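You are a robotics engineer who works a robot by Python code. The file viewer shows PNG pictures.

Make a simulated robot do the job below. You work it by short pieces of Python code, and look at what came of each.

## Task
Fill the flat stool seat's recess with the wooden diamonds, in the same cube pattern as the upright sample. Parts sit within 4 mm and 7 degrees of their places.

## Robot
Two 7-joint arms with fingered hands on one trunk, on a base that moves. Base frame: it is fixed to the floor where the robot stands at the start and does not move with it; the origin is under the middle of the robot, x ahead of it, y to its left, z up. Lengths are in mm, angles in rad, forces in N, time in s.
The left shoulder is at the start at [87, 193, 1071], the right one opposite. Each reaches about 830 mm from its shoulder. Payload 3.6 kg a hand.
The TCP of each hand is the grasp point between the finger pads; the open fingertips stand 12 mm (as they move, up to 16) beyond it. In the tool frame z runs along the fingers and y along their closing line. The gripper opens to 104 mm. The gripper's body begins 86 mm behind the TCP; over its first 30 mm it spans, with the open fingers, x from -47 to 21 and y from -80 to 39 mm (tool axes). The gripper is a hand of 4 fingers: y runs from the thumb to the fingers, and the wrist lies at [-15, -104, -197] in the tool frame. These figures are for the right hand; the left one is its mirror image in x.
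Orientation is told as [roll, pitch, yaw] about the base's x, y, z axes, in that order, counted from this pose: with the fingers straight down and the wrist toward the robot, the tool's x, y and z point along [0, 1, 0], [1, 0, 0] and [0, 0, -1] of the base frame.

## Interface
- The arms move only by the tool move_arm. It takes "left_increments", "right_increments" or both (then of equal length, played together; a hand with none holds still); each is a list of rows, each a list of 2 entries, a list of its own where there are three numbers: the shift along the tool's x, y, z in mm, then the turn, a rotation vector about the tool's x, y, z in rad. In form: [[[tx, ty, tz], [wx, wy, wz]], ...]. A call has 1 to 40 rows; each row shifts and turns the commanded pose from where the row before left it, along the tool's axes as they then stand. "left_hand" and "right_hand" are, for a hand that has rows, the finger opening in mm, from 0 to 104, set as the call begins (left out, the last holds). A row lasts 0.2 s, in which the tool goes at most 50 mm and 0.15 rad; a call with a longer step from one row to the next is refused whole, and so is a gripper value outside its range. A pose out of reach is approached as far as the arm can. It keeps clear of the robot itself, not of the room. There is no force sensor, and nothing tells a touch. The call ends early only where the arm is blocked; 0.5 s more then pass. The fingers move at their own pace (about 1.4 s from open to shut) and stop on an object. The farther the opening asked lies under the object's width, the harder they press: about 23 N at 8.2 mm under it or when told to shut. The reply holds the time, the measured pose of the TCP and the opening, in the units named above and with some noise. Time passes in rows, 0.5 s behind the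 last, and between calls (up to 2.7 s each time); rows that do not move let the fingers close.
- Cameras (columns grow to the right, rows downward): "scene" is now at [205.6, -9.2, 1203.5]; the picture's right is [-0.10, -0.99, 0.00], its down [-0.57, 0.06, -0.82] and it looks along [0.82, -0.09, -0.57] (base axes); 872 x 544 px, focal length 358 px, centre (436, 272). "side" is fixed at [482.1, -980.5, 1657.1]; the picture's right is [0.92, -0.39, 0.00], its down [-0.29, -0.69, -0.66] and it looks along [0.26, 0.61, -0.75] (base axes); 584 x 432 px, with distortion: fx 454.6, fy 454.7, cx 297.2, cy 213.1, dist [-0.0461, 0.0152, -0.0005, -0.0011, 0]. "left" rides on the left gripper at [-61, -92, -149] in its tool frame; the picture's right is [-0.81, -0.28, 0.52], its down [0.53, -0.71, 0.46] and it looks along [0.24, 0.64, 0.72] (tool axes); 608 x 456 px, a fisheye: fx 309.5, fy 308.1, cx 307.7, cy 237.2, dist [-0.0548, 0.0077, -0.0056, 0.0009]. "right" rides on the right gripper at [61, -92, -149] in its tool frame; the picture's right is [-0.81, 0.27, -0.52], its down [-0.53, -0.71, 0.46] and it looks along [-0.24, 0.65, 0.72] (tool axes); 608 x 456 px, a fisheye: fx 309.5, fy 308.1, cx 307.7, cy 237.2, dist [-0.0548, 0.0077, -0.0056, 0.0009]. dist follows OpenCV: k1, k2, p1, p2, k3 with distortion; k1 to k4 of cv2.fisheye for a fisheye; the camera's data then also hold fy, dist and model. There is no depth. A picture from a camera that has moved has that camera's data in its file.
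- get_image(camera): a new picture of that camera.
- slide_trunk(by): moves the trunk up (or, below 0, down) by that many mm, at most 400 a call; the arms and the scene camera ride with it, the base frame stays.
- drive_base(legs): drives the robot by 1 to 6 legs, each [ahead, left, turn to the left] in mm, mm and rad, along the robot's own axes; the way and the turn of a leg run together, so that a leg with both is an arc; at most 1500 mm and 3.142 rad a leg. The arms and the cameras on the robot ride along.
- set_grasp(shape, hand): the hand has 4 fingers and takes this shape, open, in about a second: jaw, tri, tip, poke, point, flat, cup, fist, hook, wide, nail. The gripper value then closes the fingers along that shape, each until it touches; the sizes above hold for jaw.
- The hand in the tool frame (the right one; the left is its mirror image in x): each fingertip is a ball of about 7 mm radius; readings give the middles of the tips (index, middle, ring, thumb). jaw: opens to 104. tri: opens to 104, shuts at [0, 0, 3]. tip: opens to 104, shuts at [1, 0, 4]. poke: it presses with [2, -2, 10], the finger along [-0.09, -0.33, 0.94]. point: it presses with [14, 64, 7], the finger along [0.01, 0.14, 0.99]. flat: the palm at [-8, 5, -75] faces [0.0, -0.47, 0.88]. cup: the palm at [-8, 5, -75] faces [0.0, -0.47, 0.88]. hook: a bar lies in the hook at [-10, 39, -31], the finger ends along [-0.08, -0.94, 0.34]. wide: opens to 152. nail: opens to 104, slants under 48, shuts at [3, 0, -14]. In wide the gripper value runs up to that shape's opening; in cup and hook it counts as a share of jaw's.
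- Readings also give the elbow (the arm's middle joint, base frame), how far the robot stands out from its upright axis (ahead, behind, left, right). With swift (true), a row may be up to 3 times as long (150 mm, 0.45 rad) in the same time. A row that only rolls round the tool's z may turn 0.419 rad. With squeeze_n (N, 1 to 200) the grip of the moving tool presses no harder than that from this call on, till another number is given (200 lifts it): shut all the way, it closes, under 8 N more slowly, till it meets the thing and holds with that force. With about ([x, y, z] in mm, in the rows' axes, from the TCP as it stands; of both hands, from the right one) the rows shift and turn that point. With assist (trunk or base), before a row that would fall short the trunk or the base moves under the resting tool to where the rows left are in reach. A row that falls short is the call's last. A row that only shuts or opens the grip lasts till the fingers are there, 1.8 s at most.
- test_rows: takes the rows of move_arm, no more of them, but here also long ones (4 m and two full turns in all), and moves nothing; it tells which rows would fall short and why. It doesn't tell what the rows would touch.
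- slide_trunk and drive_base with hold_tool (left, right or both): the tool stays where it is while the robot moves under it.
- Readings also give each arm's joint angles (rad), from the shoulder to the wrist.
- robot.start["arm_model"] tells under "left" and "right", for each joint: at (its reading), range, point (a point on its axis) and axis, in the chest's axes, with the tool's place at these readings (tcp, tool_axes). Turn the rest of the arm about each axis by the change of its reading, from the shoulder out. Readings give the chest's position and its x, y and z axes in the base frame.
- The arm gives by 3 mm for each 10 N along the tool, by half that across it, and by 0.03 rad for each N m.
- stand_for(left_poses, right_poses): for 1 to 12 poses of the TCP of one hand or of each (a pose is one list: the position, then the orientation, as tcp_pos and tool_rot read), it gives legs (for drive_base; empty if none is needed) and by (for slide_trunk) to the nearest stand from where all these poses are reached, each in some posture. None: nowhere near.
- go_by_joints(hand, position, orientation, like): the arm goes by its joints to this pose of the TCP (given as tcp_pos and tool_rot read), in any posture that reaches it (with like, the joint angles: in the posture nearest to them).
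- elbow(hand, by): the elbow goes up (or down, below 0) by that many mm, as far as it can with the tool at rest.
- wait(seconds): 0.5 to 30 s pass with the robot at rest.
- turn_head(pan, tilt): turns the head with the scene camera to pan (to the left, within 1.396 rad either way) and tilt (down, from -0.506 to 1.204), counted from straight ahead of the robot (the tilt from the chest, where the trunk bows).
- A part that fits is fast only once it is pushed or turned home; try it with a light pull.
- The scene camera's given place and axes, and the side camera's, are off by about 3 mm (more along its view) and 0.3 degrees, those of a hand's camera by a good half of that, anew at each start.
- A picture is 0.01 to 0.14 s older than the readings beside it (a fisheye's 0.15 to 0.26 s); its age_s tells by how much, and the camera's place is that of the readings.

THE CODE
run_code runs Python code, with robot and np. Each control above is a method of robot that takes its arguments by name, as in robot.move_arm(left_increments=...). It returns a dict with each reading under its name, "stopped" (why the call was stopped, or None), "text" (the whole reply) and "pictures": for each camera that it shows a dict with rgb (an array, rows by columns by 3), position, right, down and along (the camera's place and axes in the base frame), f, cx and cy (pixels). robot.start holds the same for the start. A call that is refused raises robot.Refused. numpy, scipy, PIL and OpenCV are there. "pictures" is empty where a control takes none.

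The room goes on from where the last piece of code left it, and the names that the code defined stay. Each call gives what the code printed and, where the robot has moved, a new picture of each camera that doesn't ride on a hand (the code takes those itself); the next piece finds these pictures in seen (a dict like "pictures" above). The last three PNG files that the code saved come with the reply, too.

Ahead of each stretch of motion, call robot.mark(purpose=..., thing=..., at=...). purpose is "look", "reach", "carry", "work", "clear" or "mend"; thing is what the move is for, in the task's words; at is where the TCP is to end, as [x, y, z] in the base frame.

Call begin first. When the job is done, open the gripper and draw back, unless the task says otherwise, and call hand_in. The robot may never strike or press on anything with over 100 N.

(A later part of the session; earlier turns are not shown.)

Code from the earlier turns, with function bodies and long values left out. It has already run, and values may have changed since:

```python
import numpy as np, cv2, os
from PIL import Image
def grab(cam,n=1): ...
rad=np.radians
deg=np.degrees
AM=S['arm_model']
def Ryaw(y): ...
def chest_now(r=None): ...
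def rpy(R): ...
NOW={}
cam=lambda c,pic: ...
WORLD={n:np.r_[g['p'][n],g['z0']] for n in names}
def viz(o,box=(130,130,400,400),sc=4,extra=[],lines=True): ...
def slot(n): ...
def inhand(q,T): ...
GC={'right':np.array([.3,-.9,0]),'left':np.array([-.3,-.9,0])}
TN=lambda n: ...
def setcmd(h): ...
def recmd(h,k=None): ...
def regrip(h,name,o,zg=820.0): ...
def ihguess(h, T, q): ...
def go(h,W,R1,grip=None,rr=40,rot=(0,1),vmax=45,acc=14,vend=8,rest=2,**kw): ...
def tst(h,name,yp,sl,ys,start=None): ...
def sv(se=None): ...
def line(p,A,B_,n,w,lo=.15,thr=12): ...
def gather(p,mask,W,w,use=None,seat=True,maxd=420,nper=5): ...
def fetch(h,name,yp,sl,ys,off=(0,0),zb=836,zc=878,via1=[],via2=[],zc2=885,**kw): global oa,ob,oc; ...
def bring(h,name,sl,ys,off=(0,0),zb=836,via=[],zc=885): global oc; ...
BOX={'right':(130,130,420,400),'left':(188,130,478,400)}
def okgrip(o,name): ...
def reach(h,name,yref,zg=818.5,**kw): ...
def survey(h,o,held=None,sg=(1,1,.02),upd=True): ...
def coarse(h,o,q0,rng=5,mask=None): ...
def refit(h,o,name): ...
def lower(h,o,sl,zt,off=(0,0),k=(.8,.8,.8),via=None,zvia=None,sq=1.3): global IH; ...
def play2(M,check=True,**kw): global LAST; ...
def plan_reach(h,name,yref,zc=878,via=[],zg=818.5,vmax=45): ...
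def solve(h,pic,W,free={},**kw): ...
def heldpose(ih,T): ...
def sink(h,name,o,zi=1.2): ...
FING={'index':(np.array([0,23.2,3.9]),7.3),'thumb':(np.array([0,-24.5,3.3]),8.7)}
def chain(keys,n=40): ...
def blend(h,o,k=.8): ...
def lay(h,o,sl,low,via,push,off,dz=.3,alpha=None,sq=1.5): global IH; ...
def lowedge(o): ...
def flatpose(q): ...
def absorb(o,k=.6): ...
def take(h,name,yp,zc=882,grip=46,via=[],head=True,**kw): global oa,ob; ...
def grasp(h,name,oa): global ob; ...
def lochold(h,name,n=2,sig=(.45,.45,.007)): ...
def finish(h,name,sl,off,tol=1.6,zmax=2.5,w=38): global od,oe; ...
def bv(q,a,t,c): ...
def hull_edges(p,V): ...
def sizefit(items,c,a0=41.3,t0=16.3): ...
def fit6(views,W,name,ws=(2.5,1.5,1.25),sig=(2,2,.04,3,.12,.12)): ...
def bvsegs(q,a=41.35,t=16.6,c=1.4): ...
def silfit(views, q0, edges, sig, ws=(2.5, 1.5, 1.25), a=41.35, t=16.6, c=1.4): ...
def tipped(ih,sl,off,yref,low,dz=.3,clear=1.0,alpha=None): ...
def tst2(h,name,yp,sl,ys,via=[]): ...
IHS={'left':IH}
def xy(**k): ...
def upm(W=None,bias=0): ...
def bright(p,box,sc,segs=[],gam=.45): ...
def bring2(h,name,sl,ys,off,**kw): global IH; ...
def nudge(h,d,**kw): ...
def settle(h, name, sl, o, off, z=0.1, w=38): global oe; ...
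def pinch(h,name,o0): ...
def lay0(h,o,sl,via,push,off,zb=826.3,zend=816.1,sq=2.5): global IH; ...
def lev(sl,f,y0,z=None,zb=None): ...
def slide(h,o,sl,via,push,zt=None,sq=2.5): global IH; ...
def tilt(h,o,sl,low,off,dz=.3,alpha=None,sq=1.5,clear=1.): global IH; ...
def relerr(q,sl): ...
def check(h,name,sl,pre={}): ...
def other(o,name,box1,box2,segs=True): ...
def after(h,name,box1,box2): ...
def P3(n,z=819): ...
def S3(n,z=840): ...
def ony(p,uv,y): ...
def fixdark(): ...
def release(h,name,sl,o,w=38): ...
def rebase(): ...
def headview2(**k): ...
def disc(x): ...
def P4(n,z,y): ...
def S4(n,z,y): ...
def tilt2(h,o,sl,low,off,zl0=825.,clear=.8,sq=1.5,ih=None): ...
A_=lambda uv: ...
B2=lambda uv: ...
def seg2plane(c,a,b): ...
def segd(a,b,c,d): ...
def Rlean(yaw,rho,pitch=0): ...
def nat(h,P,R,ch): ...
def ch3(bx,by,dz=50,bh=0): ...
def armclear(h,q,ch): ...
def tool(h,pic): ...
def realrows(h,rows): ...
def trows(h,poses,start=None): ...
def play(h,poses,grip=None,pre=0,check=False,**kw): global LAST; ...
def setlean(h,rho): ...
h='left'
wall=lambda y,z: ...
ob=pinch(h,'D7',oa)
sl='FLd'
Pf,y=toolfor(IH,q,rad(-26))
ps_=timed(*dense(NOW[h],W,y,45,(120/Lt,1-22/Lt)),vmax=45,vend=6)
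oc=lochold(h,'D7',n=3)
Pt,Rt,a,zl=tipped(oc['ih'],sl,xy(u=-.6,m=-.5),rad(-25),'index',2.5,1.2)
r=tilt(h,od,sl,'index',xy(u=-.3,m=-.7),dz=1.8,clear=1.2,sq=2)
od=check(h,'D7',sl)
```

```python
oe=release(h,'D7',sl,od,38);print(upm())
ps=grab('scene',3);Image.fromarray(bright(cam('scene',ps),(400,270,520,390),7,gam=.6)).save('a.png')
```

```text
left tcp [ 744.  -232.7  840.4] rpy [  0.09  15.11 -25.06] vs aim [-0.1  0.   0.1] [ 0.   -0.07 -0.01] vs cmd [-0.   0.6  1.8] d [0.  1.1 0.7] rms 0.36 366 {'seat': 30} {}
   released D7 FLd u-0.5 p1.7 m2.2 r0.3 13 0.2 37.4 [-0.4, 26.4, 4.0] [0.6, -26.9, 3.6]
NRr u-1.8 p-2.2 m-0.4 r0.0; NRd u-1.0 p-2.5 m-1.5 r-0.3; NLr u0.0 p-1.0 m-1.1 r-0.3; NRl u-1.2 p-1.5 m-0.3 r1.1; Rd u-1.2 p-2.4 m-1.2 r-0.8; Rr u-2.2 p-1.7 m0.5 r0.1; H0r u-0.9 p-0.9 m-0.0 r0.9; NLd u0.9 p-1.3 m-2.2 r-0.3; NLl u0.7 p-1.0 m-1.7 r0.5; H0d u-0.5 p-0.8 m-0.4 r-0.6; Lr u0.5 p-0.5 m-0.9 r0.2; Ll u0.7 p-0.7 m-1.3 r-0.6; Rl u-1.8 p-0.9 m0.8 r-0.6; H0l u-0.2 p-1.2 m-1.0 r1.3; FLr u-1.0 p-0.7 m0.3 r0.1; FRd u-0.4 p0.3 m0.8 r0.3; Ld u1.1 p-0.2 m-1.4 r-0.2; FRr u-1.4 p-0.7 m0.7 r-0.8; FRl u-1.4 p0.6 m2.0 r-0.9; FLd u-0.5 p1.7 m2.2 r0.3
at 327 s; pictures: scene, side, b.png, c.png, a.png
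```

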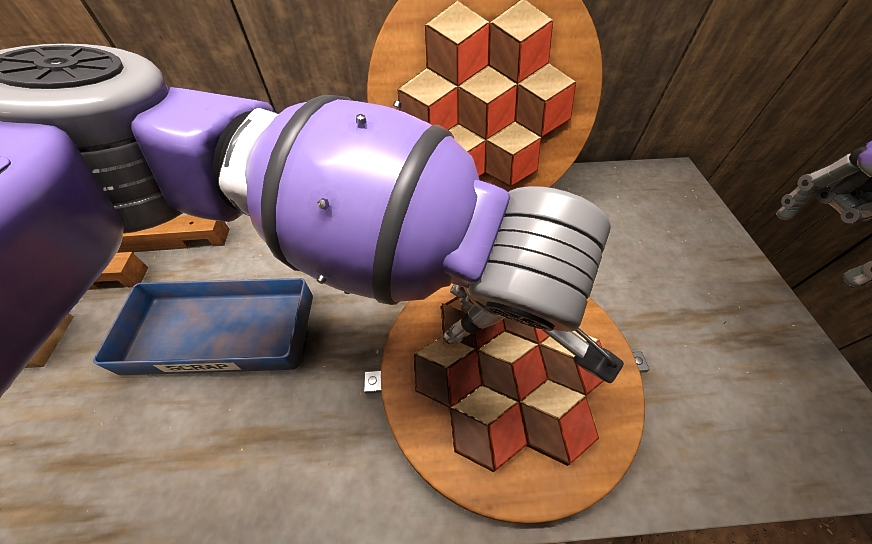

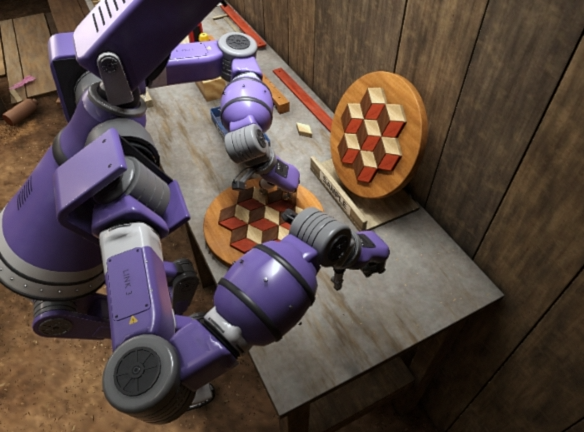

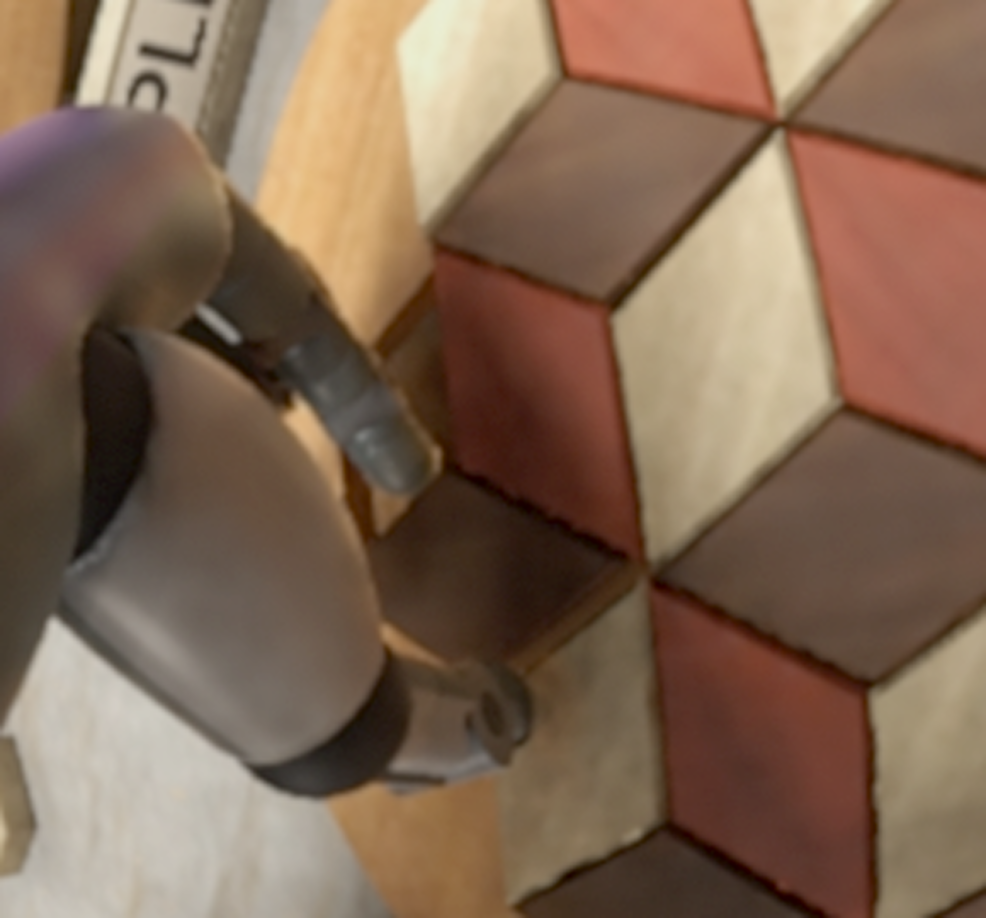

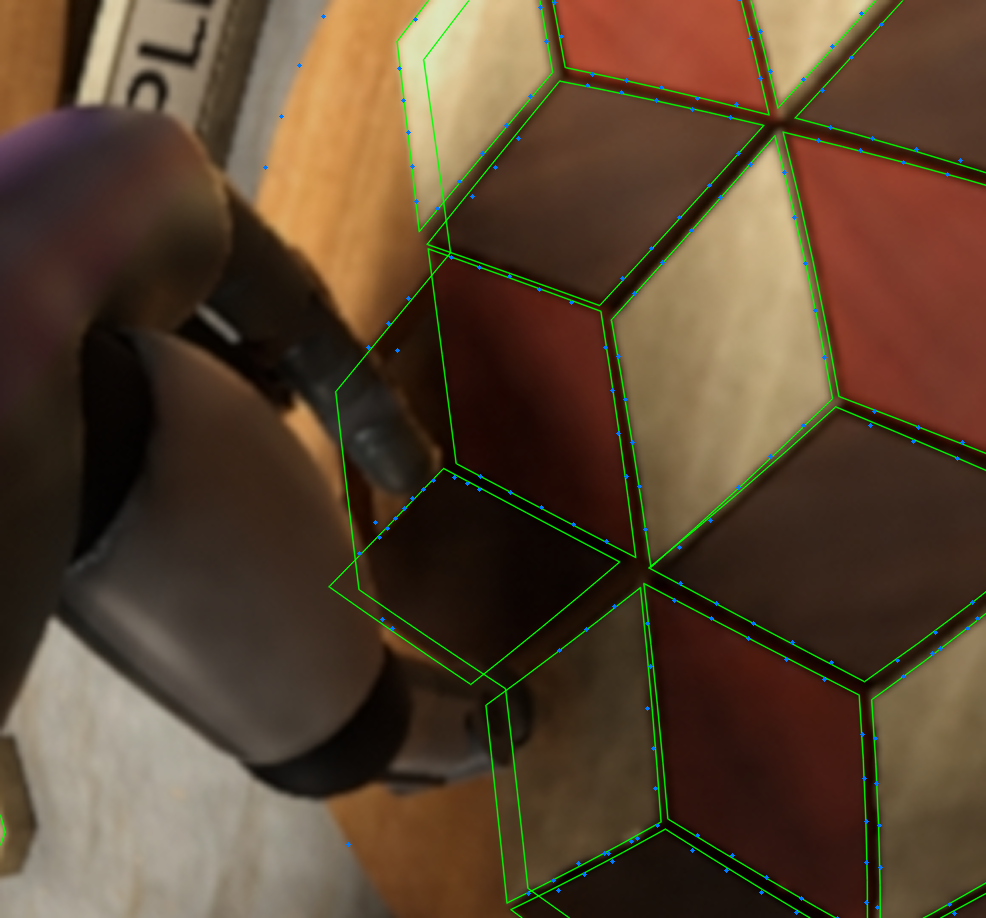

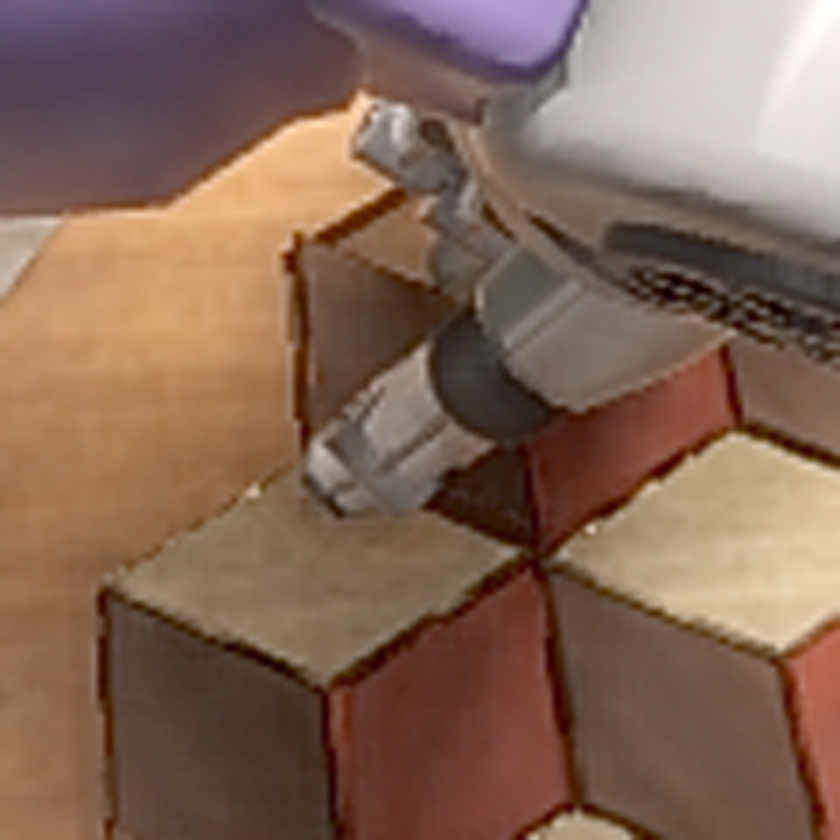

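```python
setlean(h,0);print(deg(rpy(NOW[h][1])),GC[h],FING)
ps_=plan_reach(h,'L7',-13,zc=884);ch=chest_now();worst=999
for P_,R_ in ps_:
    Q,E,d=nat(h,P_,R_,ch);c_=[armclear(h,qq,ch)[0] for qq in Q[::2]]
    if c_:worst=min(worst,min(c_))
q=WORLD['L7'];s=slot('FLl')
t=trows(h,ps_+[(np.r_[q[:2],884],Ryaw(rad(-13))),(np.r_[s[:2],884],Ryaw(rad(-26))),(np.r_[s[:2],845],Ryaw(rad(-26)))]);print(worst,t)
if worst>25 and 'every row' in t:
    print(take(h,'L7',-13,zc=884,grip=46));print(upm())
    Image.fromarray(viz(ob,BOX[h],3.4)).save('b.png')
```

```text
[ 22.08696093  15.10616768 -25.06028507] [ 0.  -0.8  0. ] {'index': (array([ 0. , 23.2,  3.9]), 7.3), 'thumb': (array([  0. , -24.5,   3.3]), 8.7)}
87.61206420165207 every row is in reach
left fingertips at the last pose, as now bent (base frame): [[796.0, -257.0, 841.0], [773.0, -237.0, 893.0], [778.0, -220.0, 901.0], [748.0, -234.0, 842.0]]
left tcp [928.7   9.8 818.6] rpy [  0.01   0.04 -13.28] vs aim [ 0.  -0.2  0.4] [0.01 0.04 0.01] vs cmd [ 0.  -0.2  0.4] d [0.1 0.1 0. ] rms 0.24 18 {'L7': 18, 'seat': 0} {'L7': 0.24}
   piece [927.3   9.4 106.9 800.6] map [927.9  10.2 106.7 800.6] in tool [-0.7 -1.2  1.6] elbow [616.6, 239.5, 1068.9] [1.855, 1.009, -1.557, 1.829, 0.93, -0.901, 0.791]
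   head: NRr [-0.9 -1.9] -0.1 (20,0.10); NRd [-2.2 -1.7] -1.4 (15,0.36); NLr [-0.6 -1.1] -0.2 (20,0.39); NRl [-0.4 -1.5] 1.0 (25,0.12); Rd [-2.1 -1.4] -1.2 (15,0.29); Rr [-0.2 -2. ] -0.6 (19,0.34); H0r [-0.3 -1.4] 0.6 (20,0.54); NLd [-1.9 -0.1] -0.3 (19,0.35); NLl [-0.9 -0.3] 0.3 (20,0.10); H0d [-0.1 -1.2] -0.7 (15,0.29); Lr [-1.  -0.3] -1.2 (21,0.47); Ll [-1.  -0.7] 0.4 (20,0.15); Rl [-0.1 -1.5] -0.4 (20,0.16); H0l [-1.5 -0.6] 1.6 (20,0.09); FLr [-0.5 -1.8] -0.1 (20,0.48); FRd [ 0.1 -0.3] 1.7 (15,0.29); Ld [-1.   0.5] 0.9 (20,0.33); FRr [ 0.2 -1.7] -0.7 (20,0.26); FRl [ 0.9 -1.1] -0.5 (20,0.16); FLd [ 3.1 -0.3] 0.9 (23,0.32)
left tcp [928.6   9.6 818.9] rpy [  0.04   0.04 -13.3 ] vs aim [-0.  -0.3  0.3] [ 0.03 -0.   -0.02] vs cmd [-0.  -0.5  0.7] d [0. 0. 0.] rms 9 0 {'seat': 0} {}
   pinched 30.8 [927.5   9.3 106.9 800.6] [927.5   9.2 107.  800.6] 43 0.32 in tool [-0.6 -1.   1.9] [-0.4, 22.0, 4.4] [-0.7, -25.3, 3.2]
True
NRr u-1.8 p-1.8 m-0.0 r-0.1; NRd u-1.5 p-2.8 m-1.3 r-1.4; NLr u-1.0 p-1.1 m-0.1 r-0.2; NRl u-1.4 p-1.2 m0.2 r1.0; Rd u-1.2 p-2.5 m-1.3 r-1.2; Rr u-2.0 p-1.3 m0.7 r-0.6; H0r u-1.4 p-1.0 m0.4 r0.6; NLd u0.1 p-1.6 m-1.6 r-0.3; NLl u-0.2 p-0.9 m-0.7 r0.3; H0d u-1.2 p-0.8 m0.5 r-0.7; Lr u-0.3 p-1.0 m-0.8 r-1.2; Ll u-0.6 p-1.2 m-0.6 r0.4; Rl u-1.5 p-0.9 m0.6 r-0.4; H0l u-0.5 p-1.6 m-1.1 r1.6; FLr u-1.8 p-1.4 m0.3 r-0.1; FRd u-0.3 p-0.1 m0.2 r1.7; Ld u0.6 p-0.5 m-1.1 r0.9; FRr u-1.7 p-0.8 m0.9 r-0.7; FRl u-1.2 p0.1 m1.3 r-0.5; FLd u-0.5 p2.4 m2.9 r0.9
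at 332 s; pictures: scene, side, a.png, b.png
```

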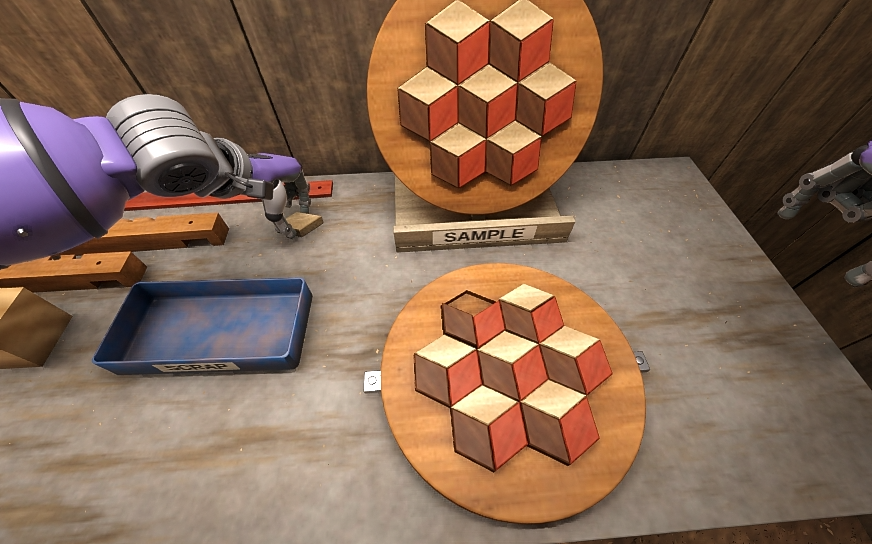

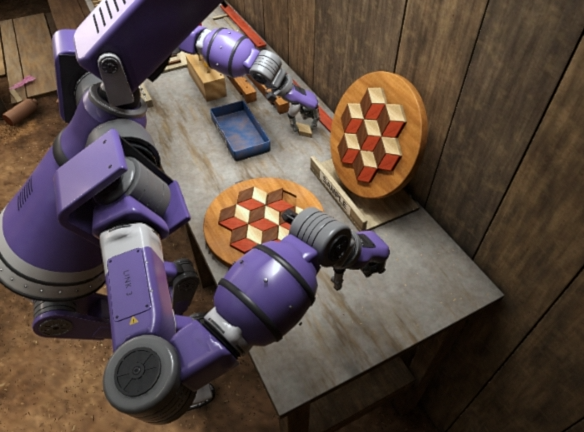

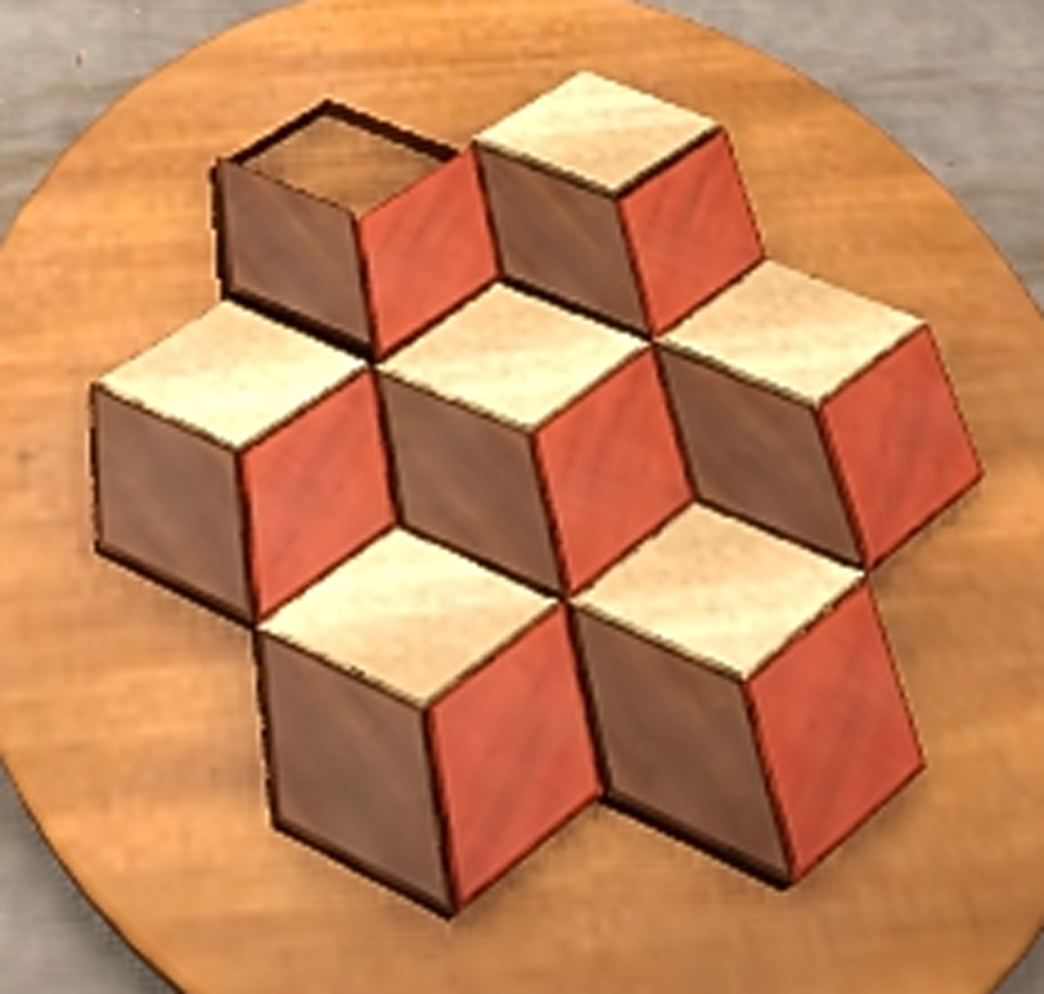

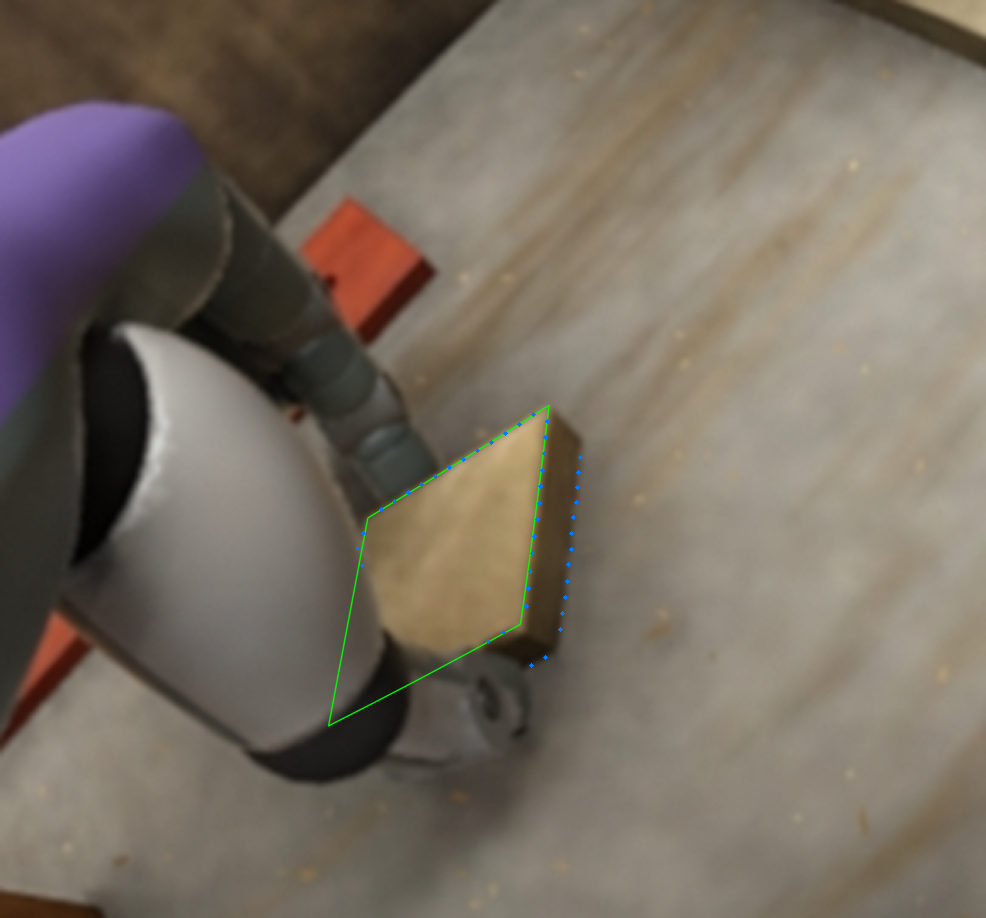

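```python
fixdark();sl='FLl'
bring2(h,'L7',sl,-26,xy(p=4.5,m=6),zb=837);print(relerr(oc['held'],sl),lowedge(oc))
Image.fromarray(bright(oc['c'],BOX[h],3.4,gam=.6)).save('a.png')
```

```text
elbow [720.3, 100.1, 1061.2] [1.922, 0.45, -1.616, 2.215, 0.719, -1.419, 1.363]
left tcp [ 782.3 -246.7  856.2] rpy [ -0.17   0.14 -25.97] vs aim [ 1.6 -1.1  0.9] [-0.17  0.14  0.01] d [ 0.8 -0.1  1.3] rms 0.37 392
   held [ 780.8 -246.7   94.5  837.9   -0.1    0.2] slip [-0.4  0.1  0.2] 39 0.29 w 29.4 [-0.4, 22.0, 4.4] [-0.7, -25.3, 3.2]
   hover err [ 7.4 -2.1] 0.2
    NRr u-2.0 p-2.2 m-0.1 r-0.0; NRd u-1.8 p-2.6 m-0.8 r0.1; NLr u-0.6 p-1.5 m-0.9 r-0.1; NRl u-1.3 p-1.2 m0.1 r1.1; Rd u-1.2 p-2.0 m-0.8 r-0.4; Rr u-1.9 p-1.5 m0.4 r-0.2; H0r u-1.3 p-0.5 m0.8 r1.2; NLd u-0.3 p-1.8 m-1.5 r-0.1; NLl u0.2 p-0.9 m-1.1 r0.1; H0d u-0.8 p-0.7 m0.1 r-0.7; Lr u0.3 p-1.2 m-1.5 r-0.9; Ll u-0.2 p-0.7 m-0.5 r0.1; Rl u-1.7 p-0.9 m0.8 r-0.4; H0l u-0.5 p-1.4 m-0.9 r1.5; FLr u-1.5 p-1.0 m0.4 r-0.3; FRd u-0.3 p-0.0 m0.3 r1.6; Ld u0.9 p-0.8 m-1.6 r1.0; FRr u-1.6 p-0.4 m1.1 r-0.4; FRl u-1.4 p0.3 m1.7 r-0.9; FLd u-0.5 p2.3 m2.8 r0.6
u-2.6 p4.9 m7.5 r0.2 [21.9 21.9 22.  22. ]
at 335 s; pictures: scene, side, b.png, a.png
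```

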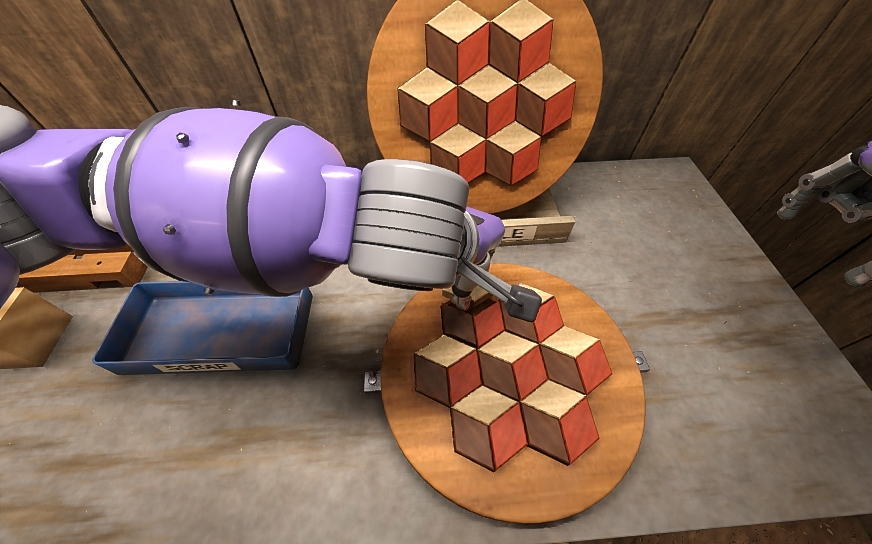

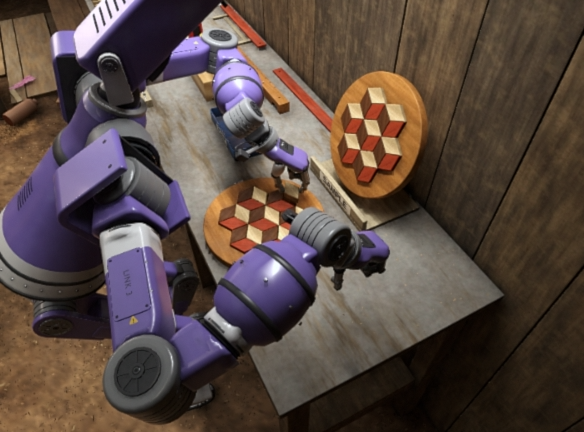

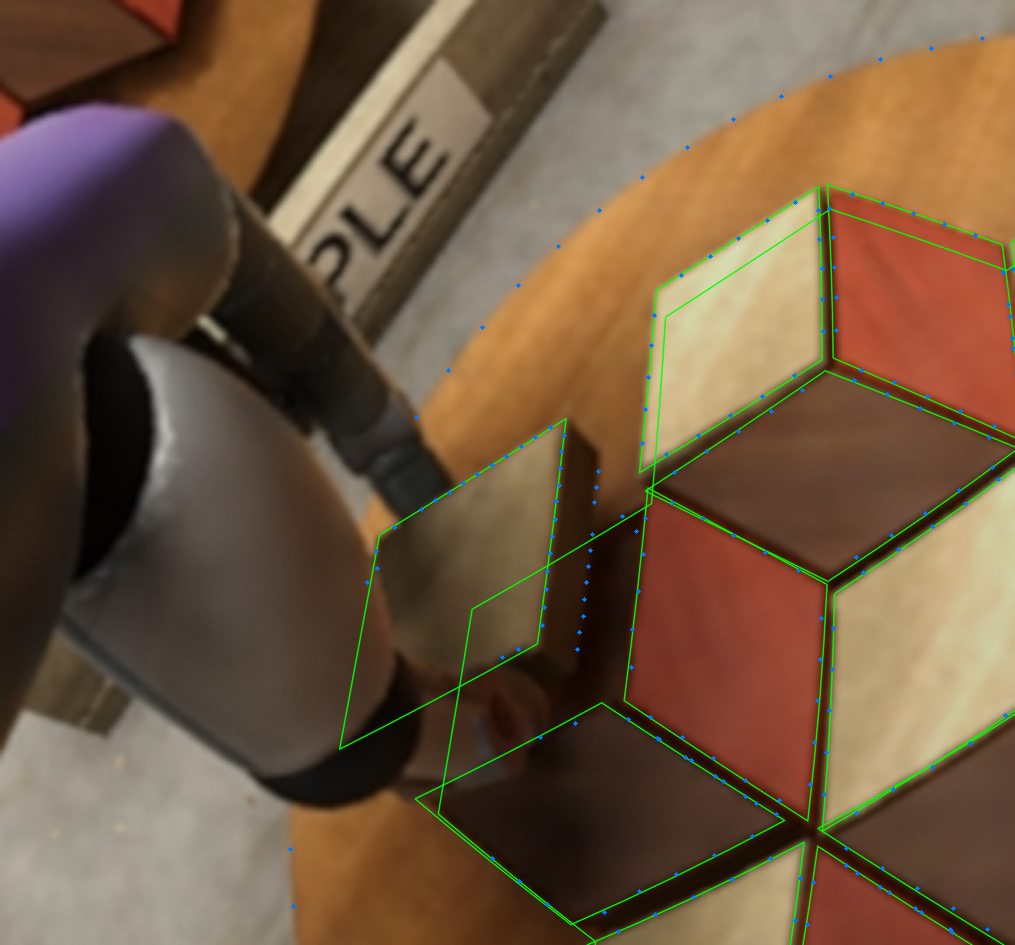

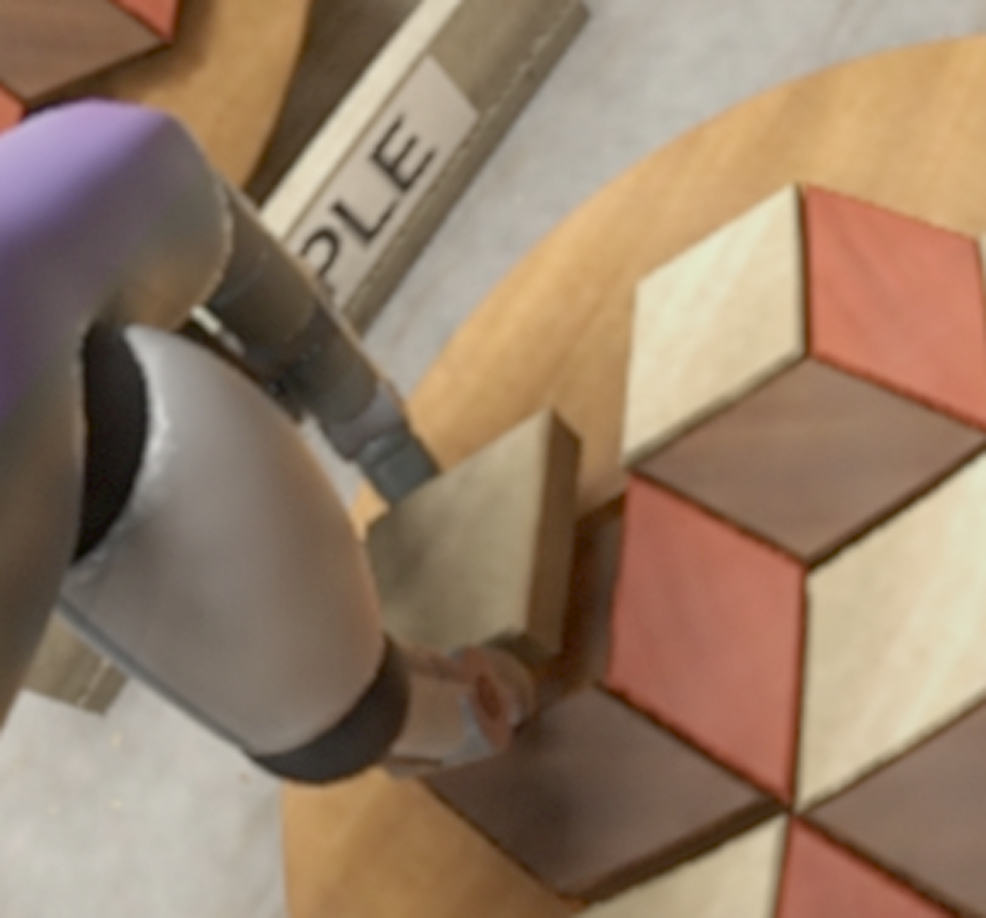

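```python
absorb(oc,.6)
r=slide(h,oc,sl,xy(p=4.2,m=6),xy(p=-1.9,m=-1.8),zt=845.5,sq=4);print(r['left_elbow'],r['left_joint angles'])
od=check(h,'L7',sl,pre={'FLd':xy(u=-.4,m=-.8)})
```

```text
[721.3, 101.4, 1050.2] [1.894, 0.459, -1.635, 2.243, 0.675, -1.429, 1.384]
left tcp [ 772.9 -243.2  845.8] rpy [ -0.11   0.01 -25.88] vs aim [0.  1.7 0.3] [-0.11  0.01  0.24] d [ 0.3  0.4 -0.2] rms 0.35 383
   held [ 772.4 -243.2   94.7  827.5   -0.1    0. ] slip [ 1.1 -0.   0.1] 26 0.45 w 28.5 [-0.2, 23.4, 4.7] [0.9, -23.4, 3.0]
   held u1.4 p-0.1 m-1.5 r0.4 | lands u1.4 p-0.1 m-1.5 r0.4 corners [11.5 11.5 11.6 11.7]
    NRr u-1.9 p-2.2 m-0.3 r0.2; NRd u-2.0 p-2.9 m-1.0 r0.0; NLr u-0.6 p-1.6 m-1.0 r-0.1; NRl u-1.3 p-1.3 m-0.0 r1.2; Rd u-1.4 p-2.2 m-0.8 r-0.4; Rr u-2.1 p-1.5 m0.6 r-0.1; H0r u-1.4 p-0.6 m0.9 r1.4; NLd u0.0 p-1.9 m-1.9 r-0.1; NLl u-0.1 p-1.0 m-0.9 r0.1; H0d u-1.0 p-0.8 m0.2 r-0.8; Lr u0.3 p-1.4 m-1.7 r-0.9; Ll u0.1 p-0.7 m-0.9 r-0.0; Rl u-1.6 p-0.9 m0.7 r-0.2; H0l u-0.6 p-1.5 m-0.9 r1.5; FLr u-1.7 p-1.2 m0.6 r-0.2; FRd u-0.5 p-0.1 m0.4 r1.5; Ld u1.0 p-0.6 m-1.5 r0.8; FRr u-1.6 p-0.7 m0.9 r-0.6; FRl u-1.7 p0.2 m1.8 r-1.1; FLd u0.7 p0.5 m-0.2 r-0.3
at 337 s; pictures: scene, side, b.png, c.png
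```

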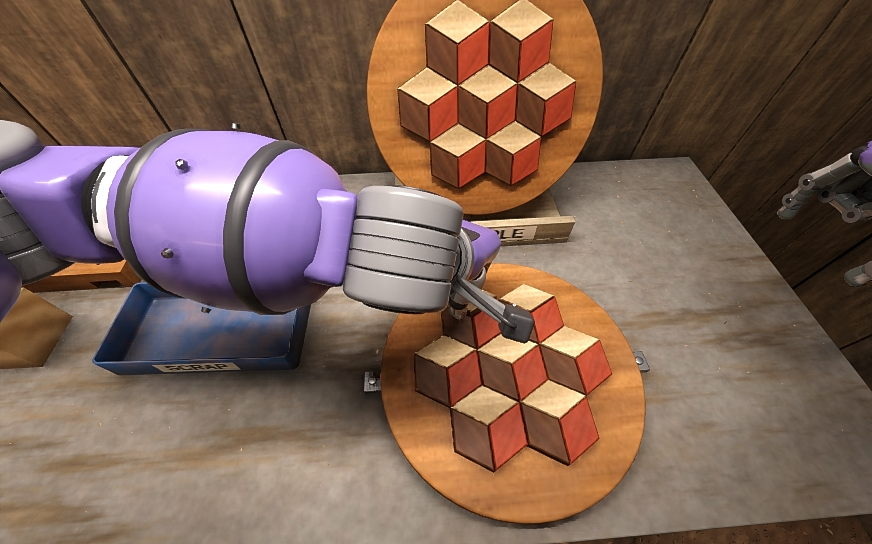

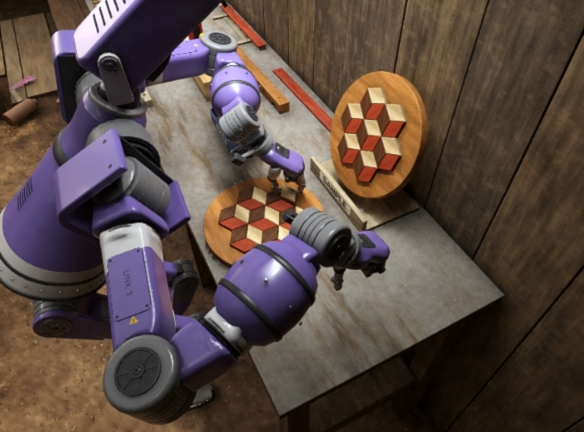

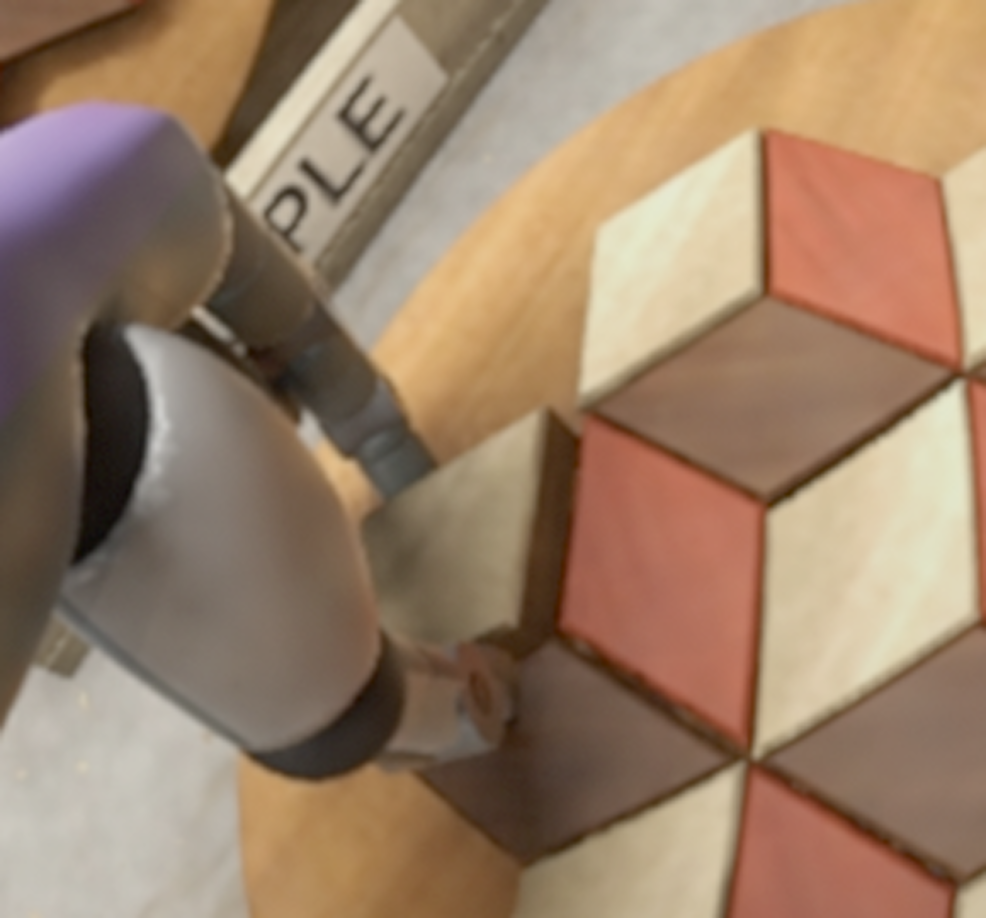

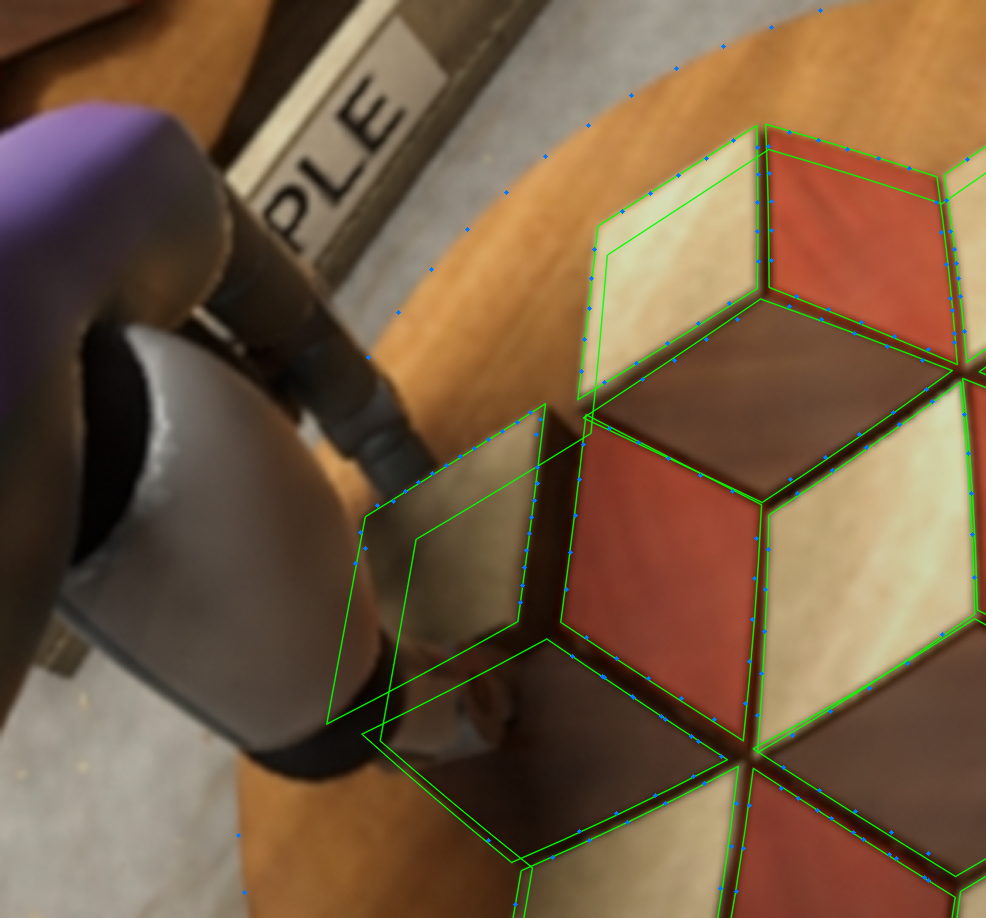

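```python
absorb(od,.6);recmd(h);print(oc['ih'][0],od['ih'][0])
ih=((oc['ih'][0]+od['ih'][0])/2,od['ih'][1])
r=tilt2(h,od,sl,'index',xy(p=-.8,m=-.9),sq=2,ih=ih);print(r['left_elbow'],r['left_joint angles'])
od=check(h,'L7',sl)
```

```text
[-0.70478671 -1.42336052  1.8983574 ] [-0.24344121 -0.40085395  1.89728833]
   dz 3.5
   tilt 10.8 low finger at 825.1
[728.6, 87.7, 1060.3] [1.918, 0.401, -1.59, 2.087, 0.923, -1.424, 1.257]
left tcp [ 776.6 -246.5  840.9] rpy [ -0.11  10.53 -26.32] vs aim [-0.2 -0.3  0.3] [-0.01 -0.22 -0.07] d [-0.5  0.8  0.6] rms 0.31 374
   held [ 774.6 -246.4   94.3  822.7    4.5    9.5] slip [-0.6  0.   0.1] 28 0.44 w 30.2 [0.9, 22.2, 3.7] [1.2, -25.4, 2.8]
   held u-1.9 p0.0 m1.9 r0.0 | lands u-0.2 p-1.6 m-1.4 r0.0 corners [ 3.9  3.9 10.3 10.3]
    NRr u-1.9 p-2.3 m-0.5 r0.1; NRd u-1.9 p-3.0 m-1.1 r0.1; NLr u-0.5 p-1.8 m-1.3 r-0.2; NRl u-1.3 p-1.4 m-0.1 r1.0; Rd u-1.3 p-2.2 m-0.9 r-0.6; Rr u-2.1 p-1.6 m0.5 r-0.2; H0r u-1.2 p-0.5 m0.7 r1.3; NLd u0.6 p-1.5 m-2.1 r-0.1; NLl u0.1 p-0.9 m-1.0 r0.0; H0d u-0.9 p-0.8 m0.1 r-0.7; Lr u0.1 p-1.4 m-1.5 r-0.9; Ll u-0.0 p-0.8 m-0.8 r-0.3; Rl u-1.6 p-1.1 m0.5 r-0.2; H0l u-0.5 p-1.6 m-1.1 r1.6; FLr u-1.5 p-1.2 m0.3 r-0.3; FRd u-0.5 p-0.1 m0.3 r1.4; Ld u1.0 p-0.5 m-1.5 r0.5; FRr u-1.6 p-0.7 m0.9 r-0.4; FRl u-1.6 p0.1 m1.7 r-1.2; FLd u0.2 p0.4 m0.3 r-0.5
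at 339 s; pictures: scene, side, b.png, c.png
```

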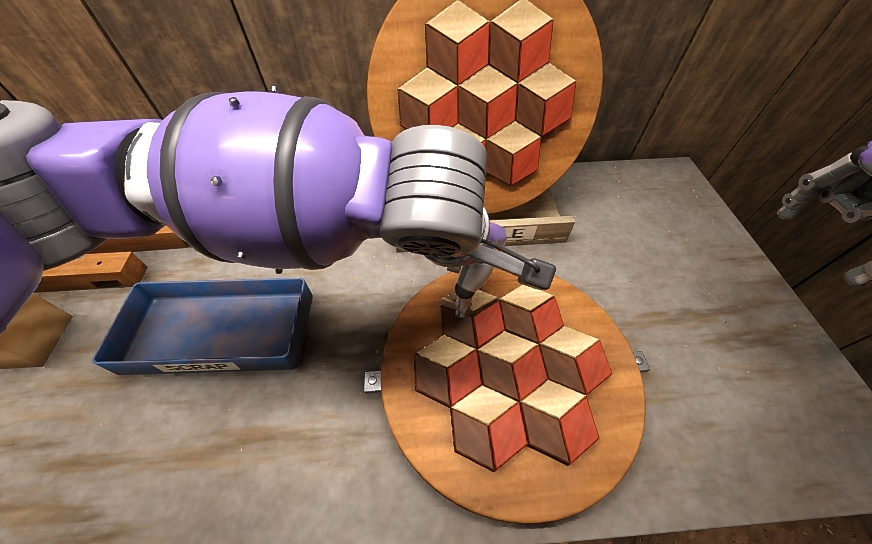

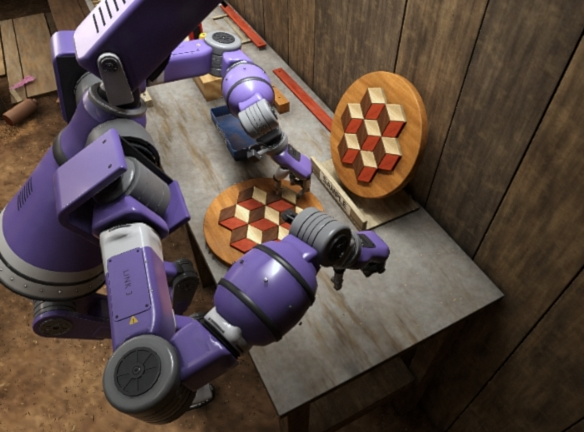

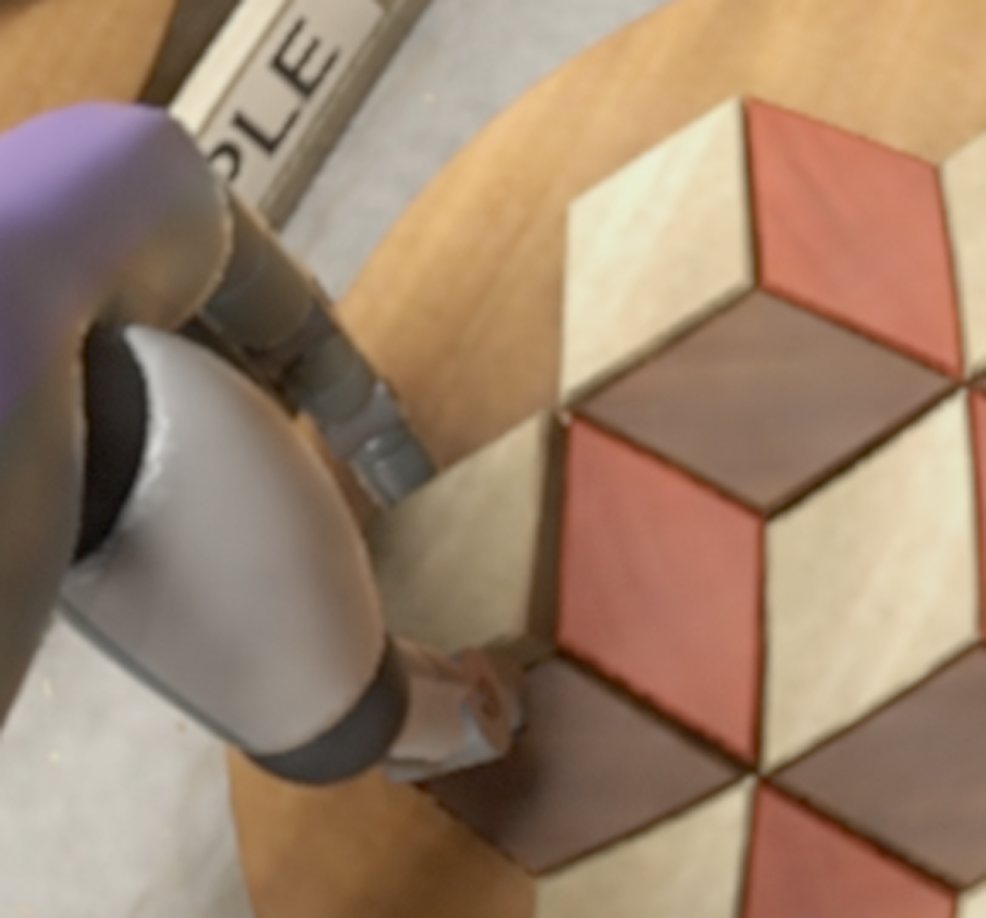

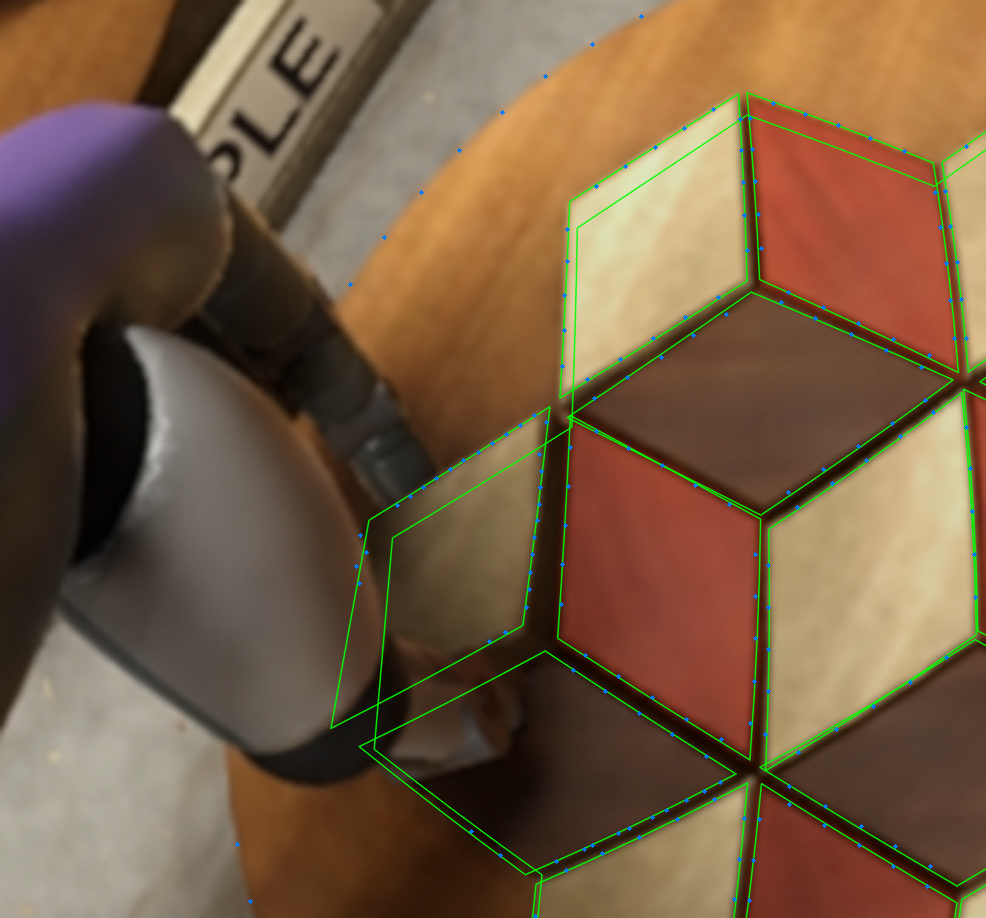

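```python
oe=release(h,'L7',sl,od,38);print(upm())
ps=grab('scene',3);Image.fromarray(bright(cam('scene',ps),(420,260,540,380),7,gam=.7)).save('a.png')
```

```text
left tcp [ 775.7 -246.4  841.3] rpy [ -0.11  10.58 -26.33] vs aim [-0.9  0.1  0.4] [ 0.    0.04 -0.02] vs cmd [-0.4  0.4  1.3] d [ 0.9  1.3 -0.3] rms 0.31 348 {'seat': 25} {}
   released L7 FLl u-0.5 p-1.2 m-0.7 r0.5 29 0.24 35.4 [0.0, 23.3, 3.7] [0.0, -28.9, 4.0]
NRr u-1.9 p-2.4 m-0.5 r0.0; NRd u-1.9 p-3.0 m-1.1 r0.1; NLr u-0.5 p-1.8 m-1.3 r-0.2; NRl u-1.3 p-1.4 m-0.1 r1.1; Rd u-1.3 p-2.2 m-0.9 r-0.6; Rr u-2.0 p-1.6 m0.4 r-0.1; H0r u-1.3 p-0.6 m0.7 r1.5; NLd u0.6 p-1.6 m-2.1 r-0.1; NLl u0.1 p-1.0 m-1.1 r-0.0; H0d u-0.9 p-0.9 m-0.0 r-0.6; Lr u0.1 p-1.4 m-1.5 r-1.0; Ll u0.1 p-0.8 m-0.9 r-0.0; Rl u-1.6 p-1.1 m0.5 r-0.1; H0l u-0.5 p-1.6 m-1.1 r1.5; FLr u-1.5 p-1.3 m0.3 r-0.3; FRd u-0.5 p-0.2 m0.3 r1.4; Ld u1.0 p-0.6 m-1.7 r0.5; FRr u-1.7 p-0.8 m0.9 r-0.4; FRl u-1.6 p0.1 m1.7 r-1.2; FLd u0.3 p0.4 m0.1 r-0.4; FLl u-0.5 p-1.2 m-0.7 r0.5
at 340 s; pictures: scene, side, b.png, c.png, a.png
```

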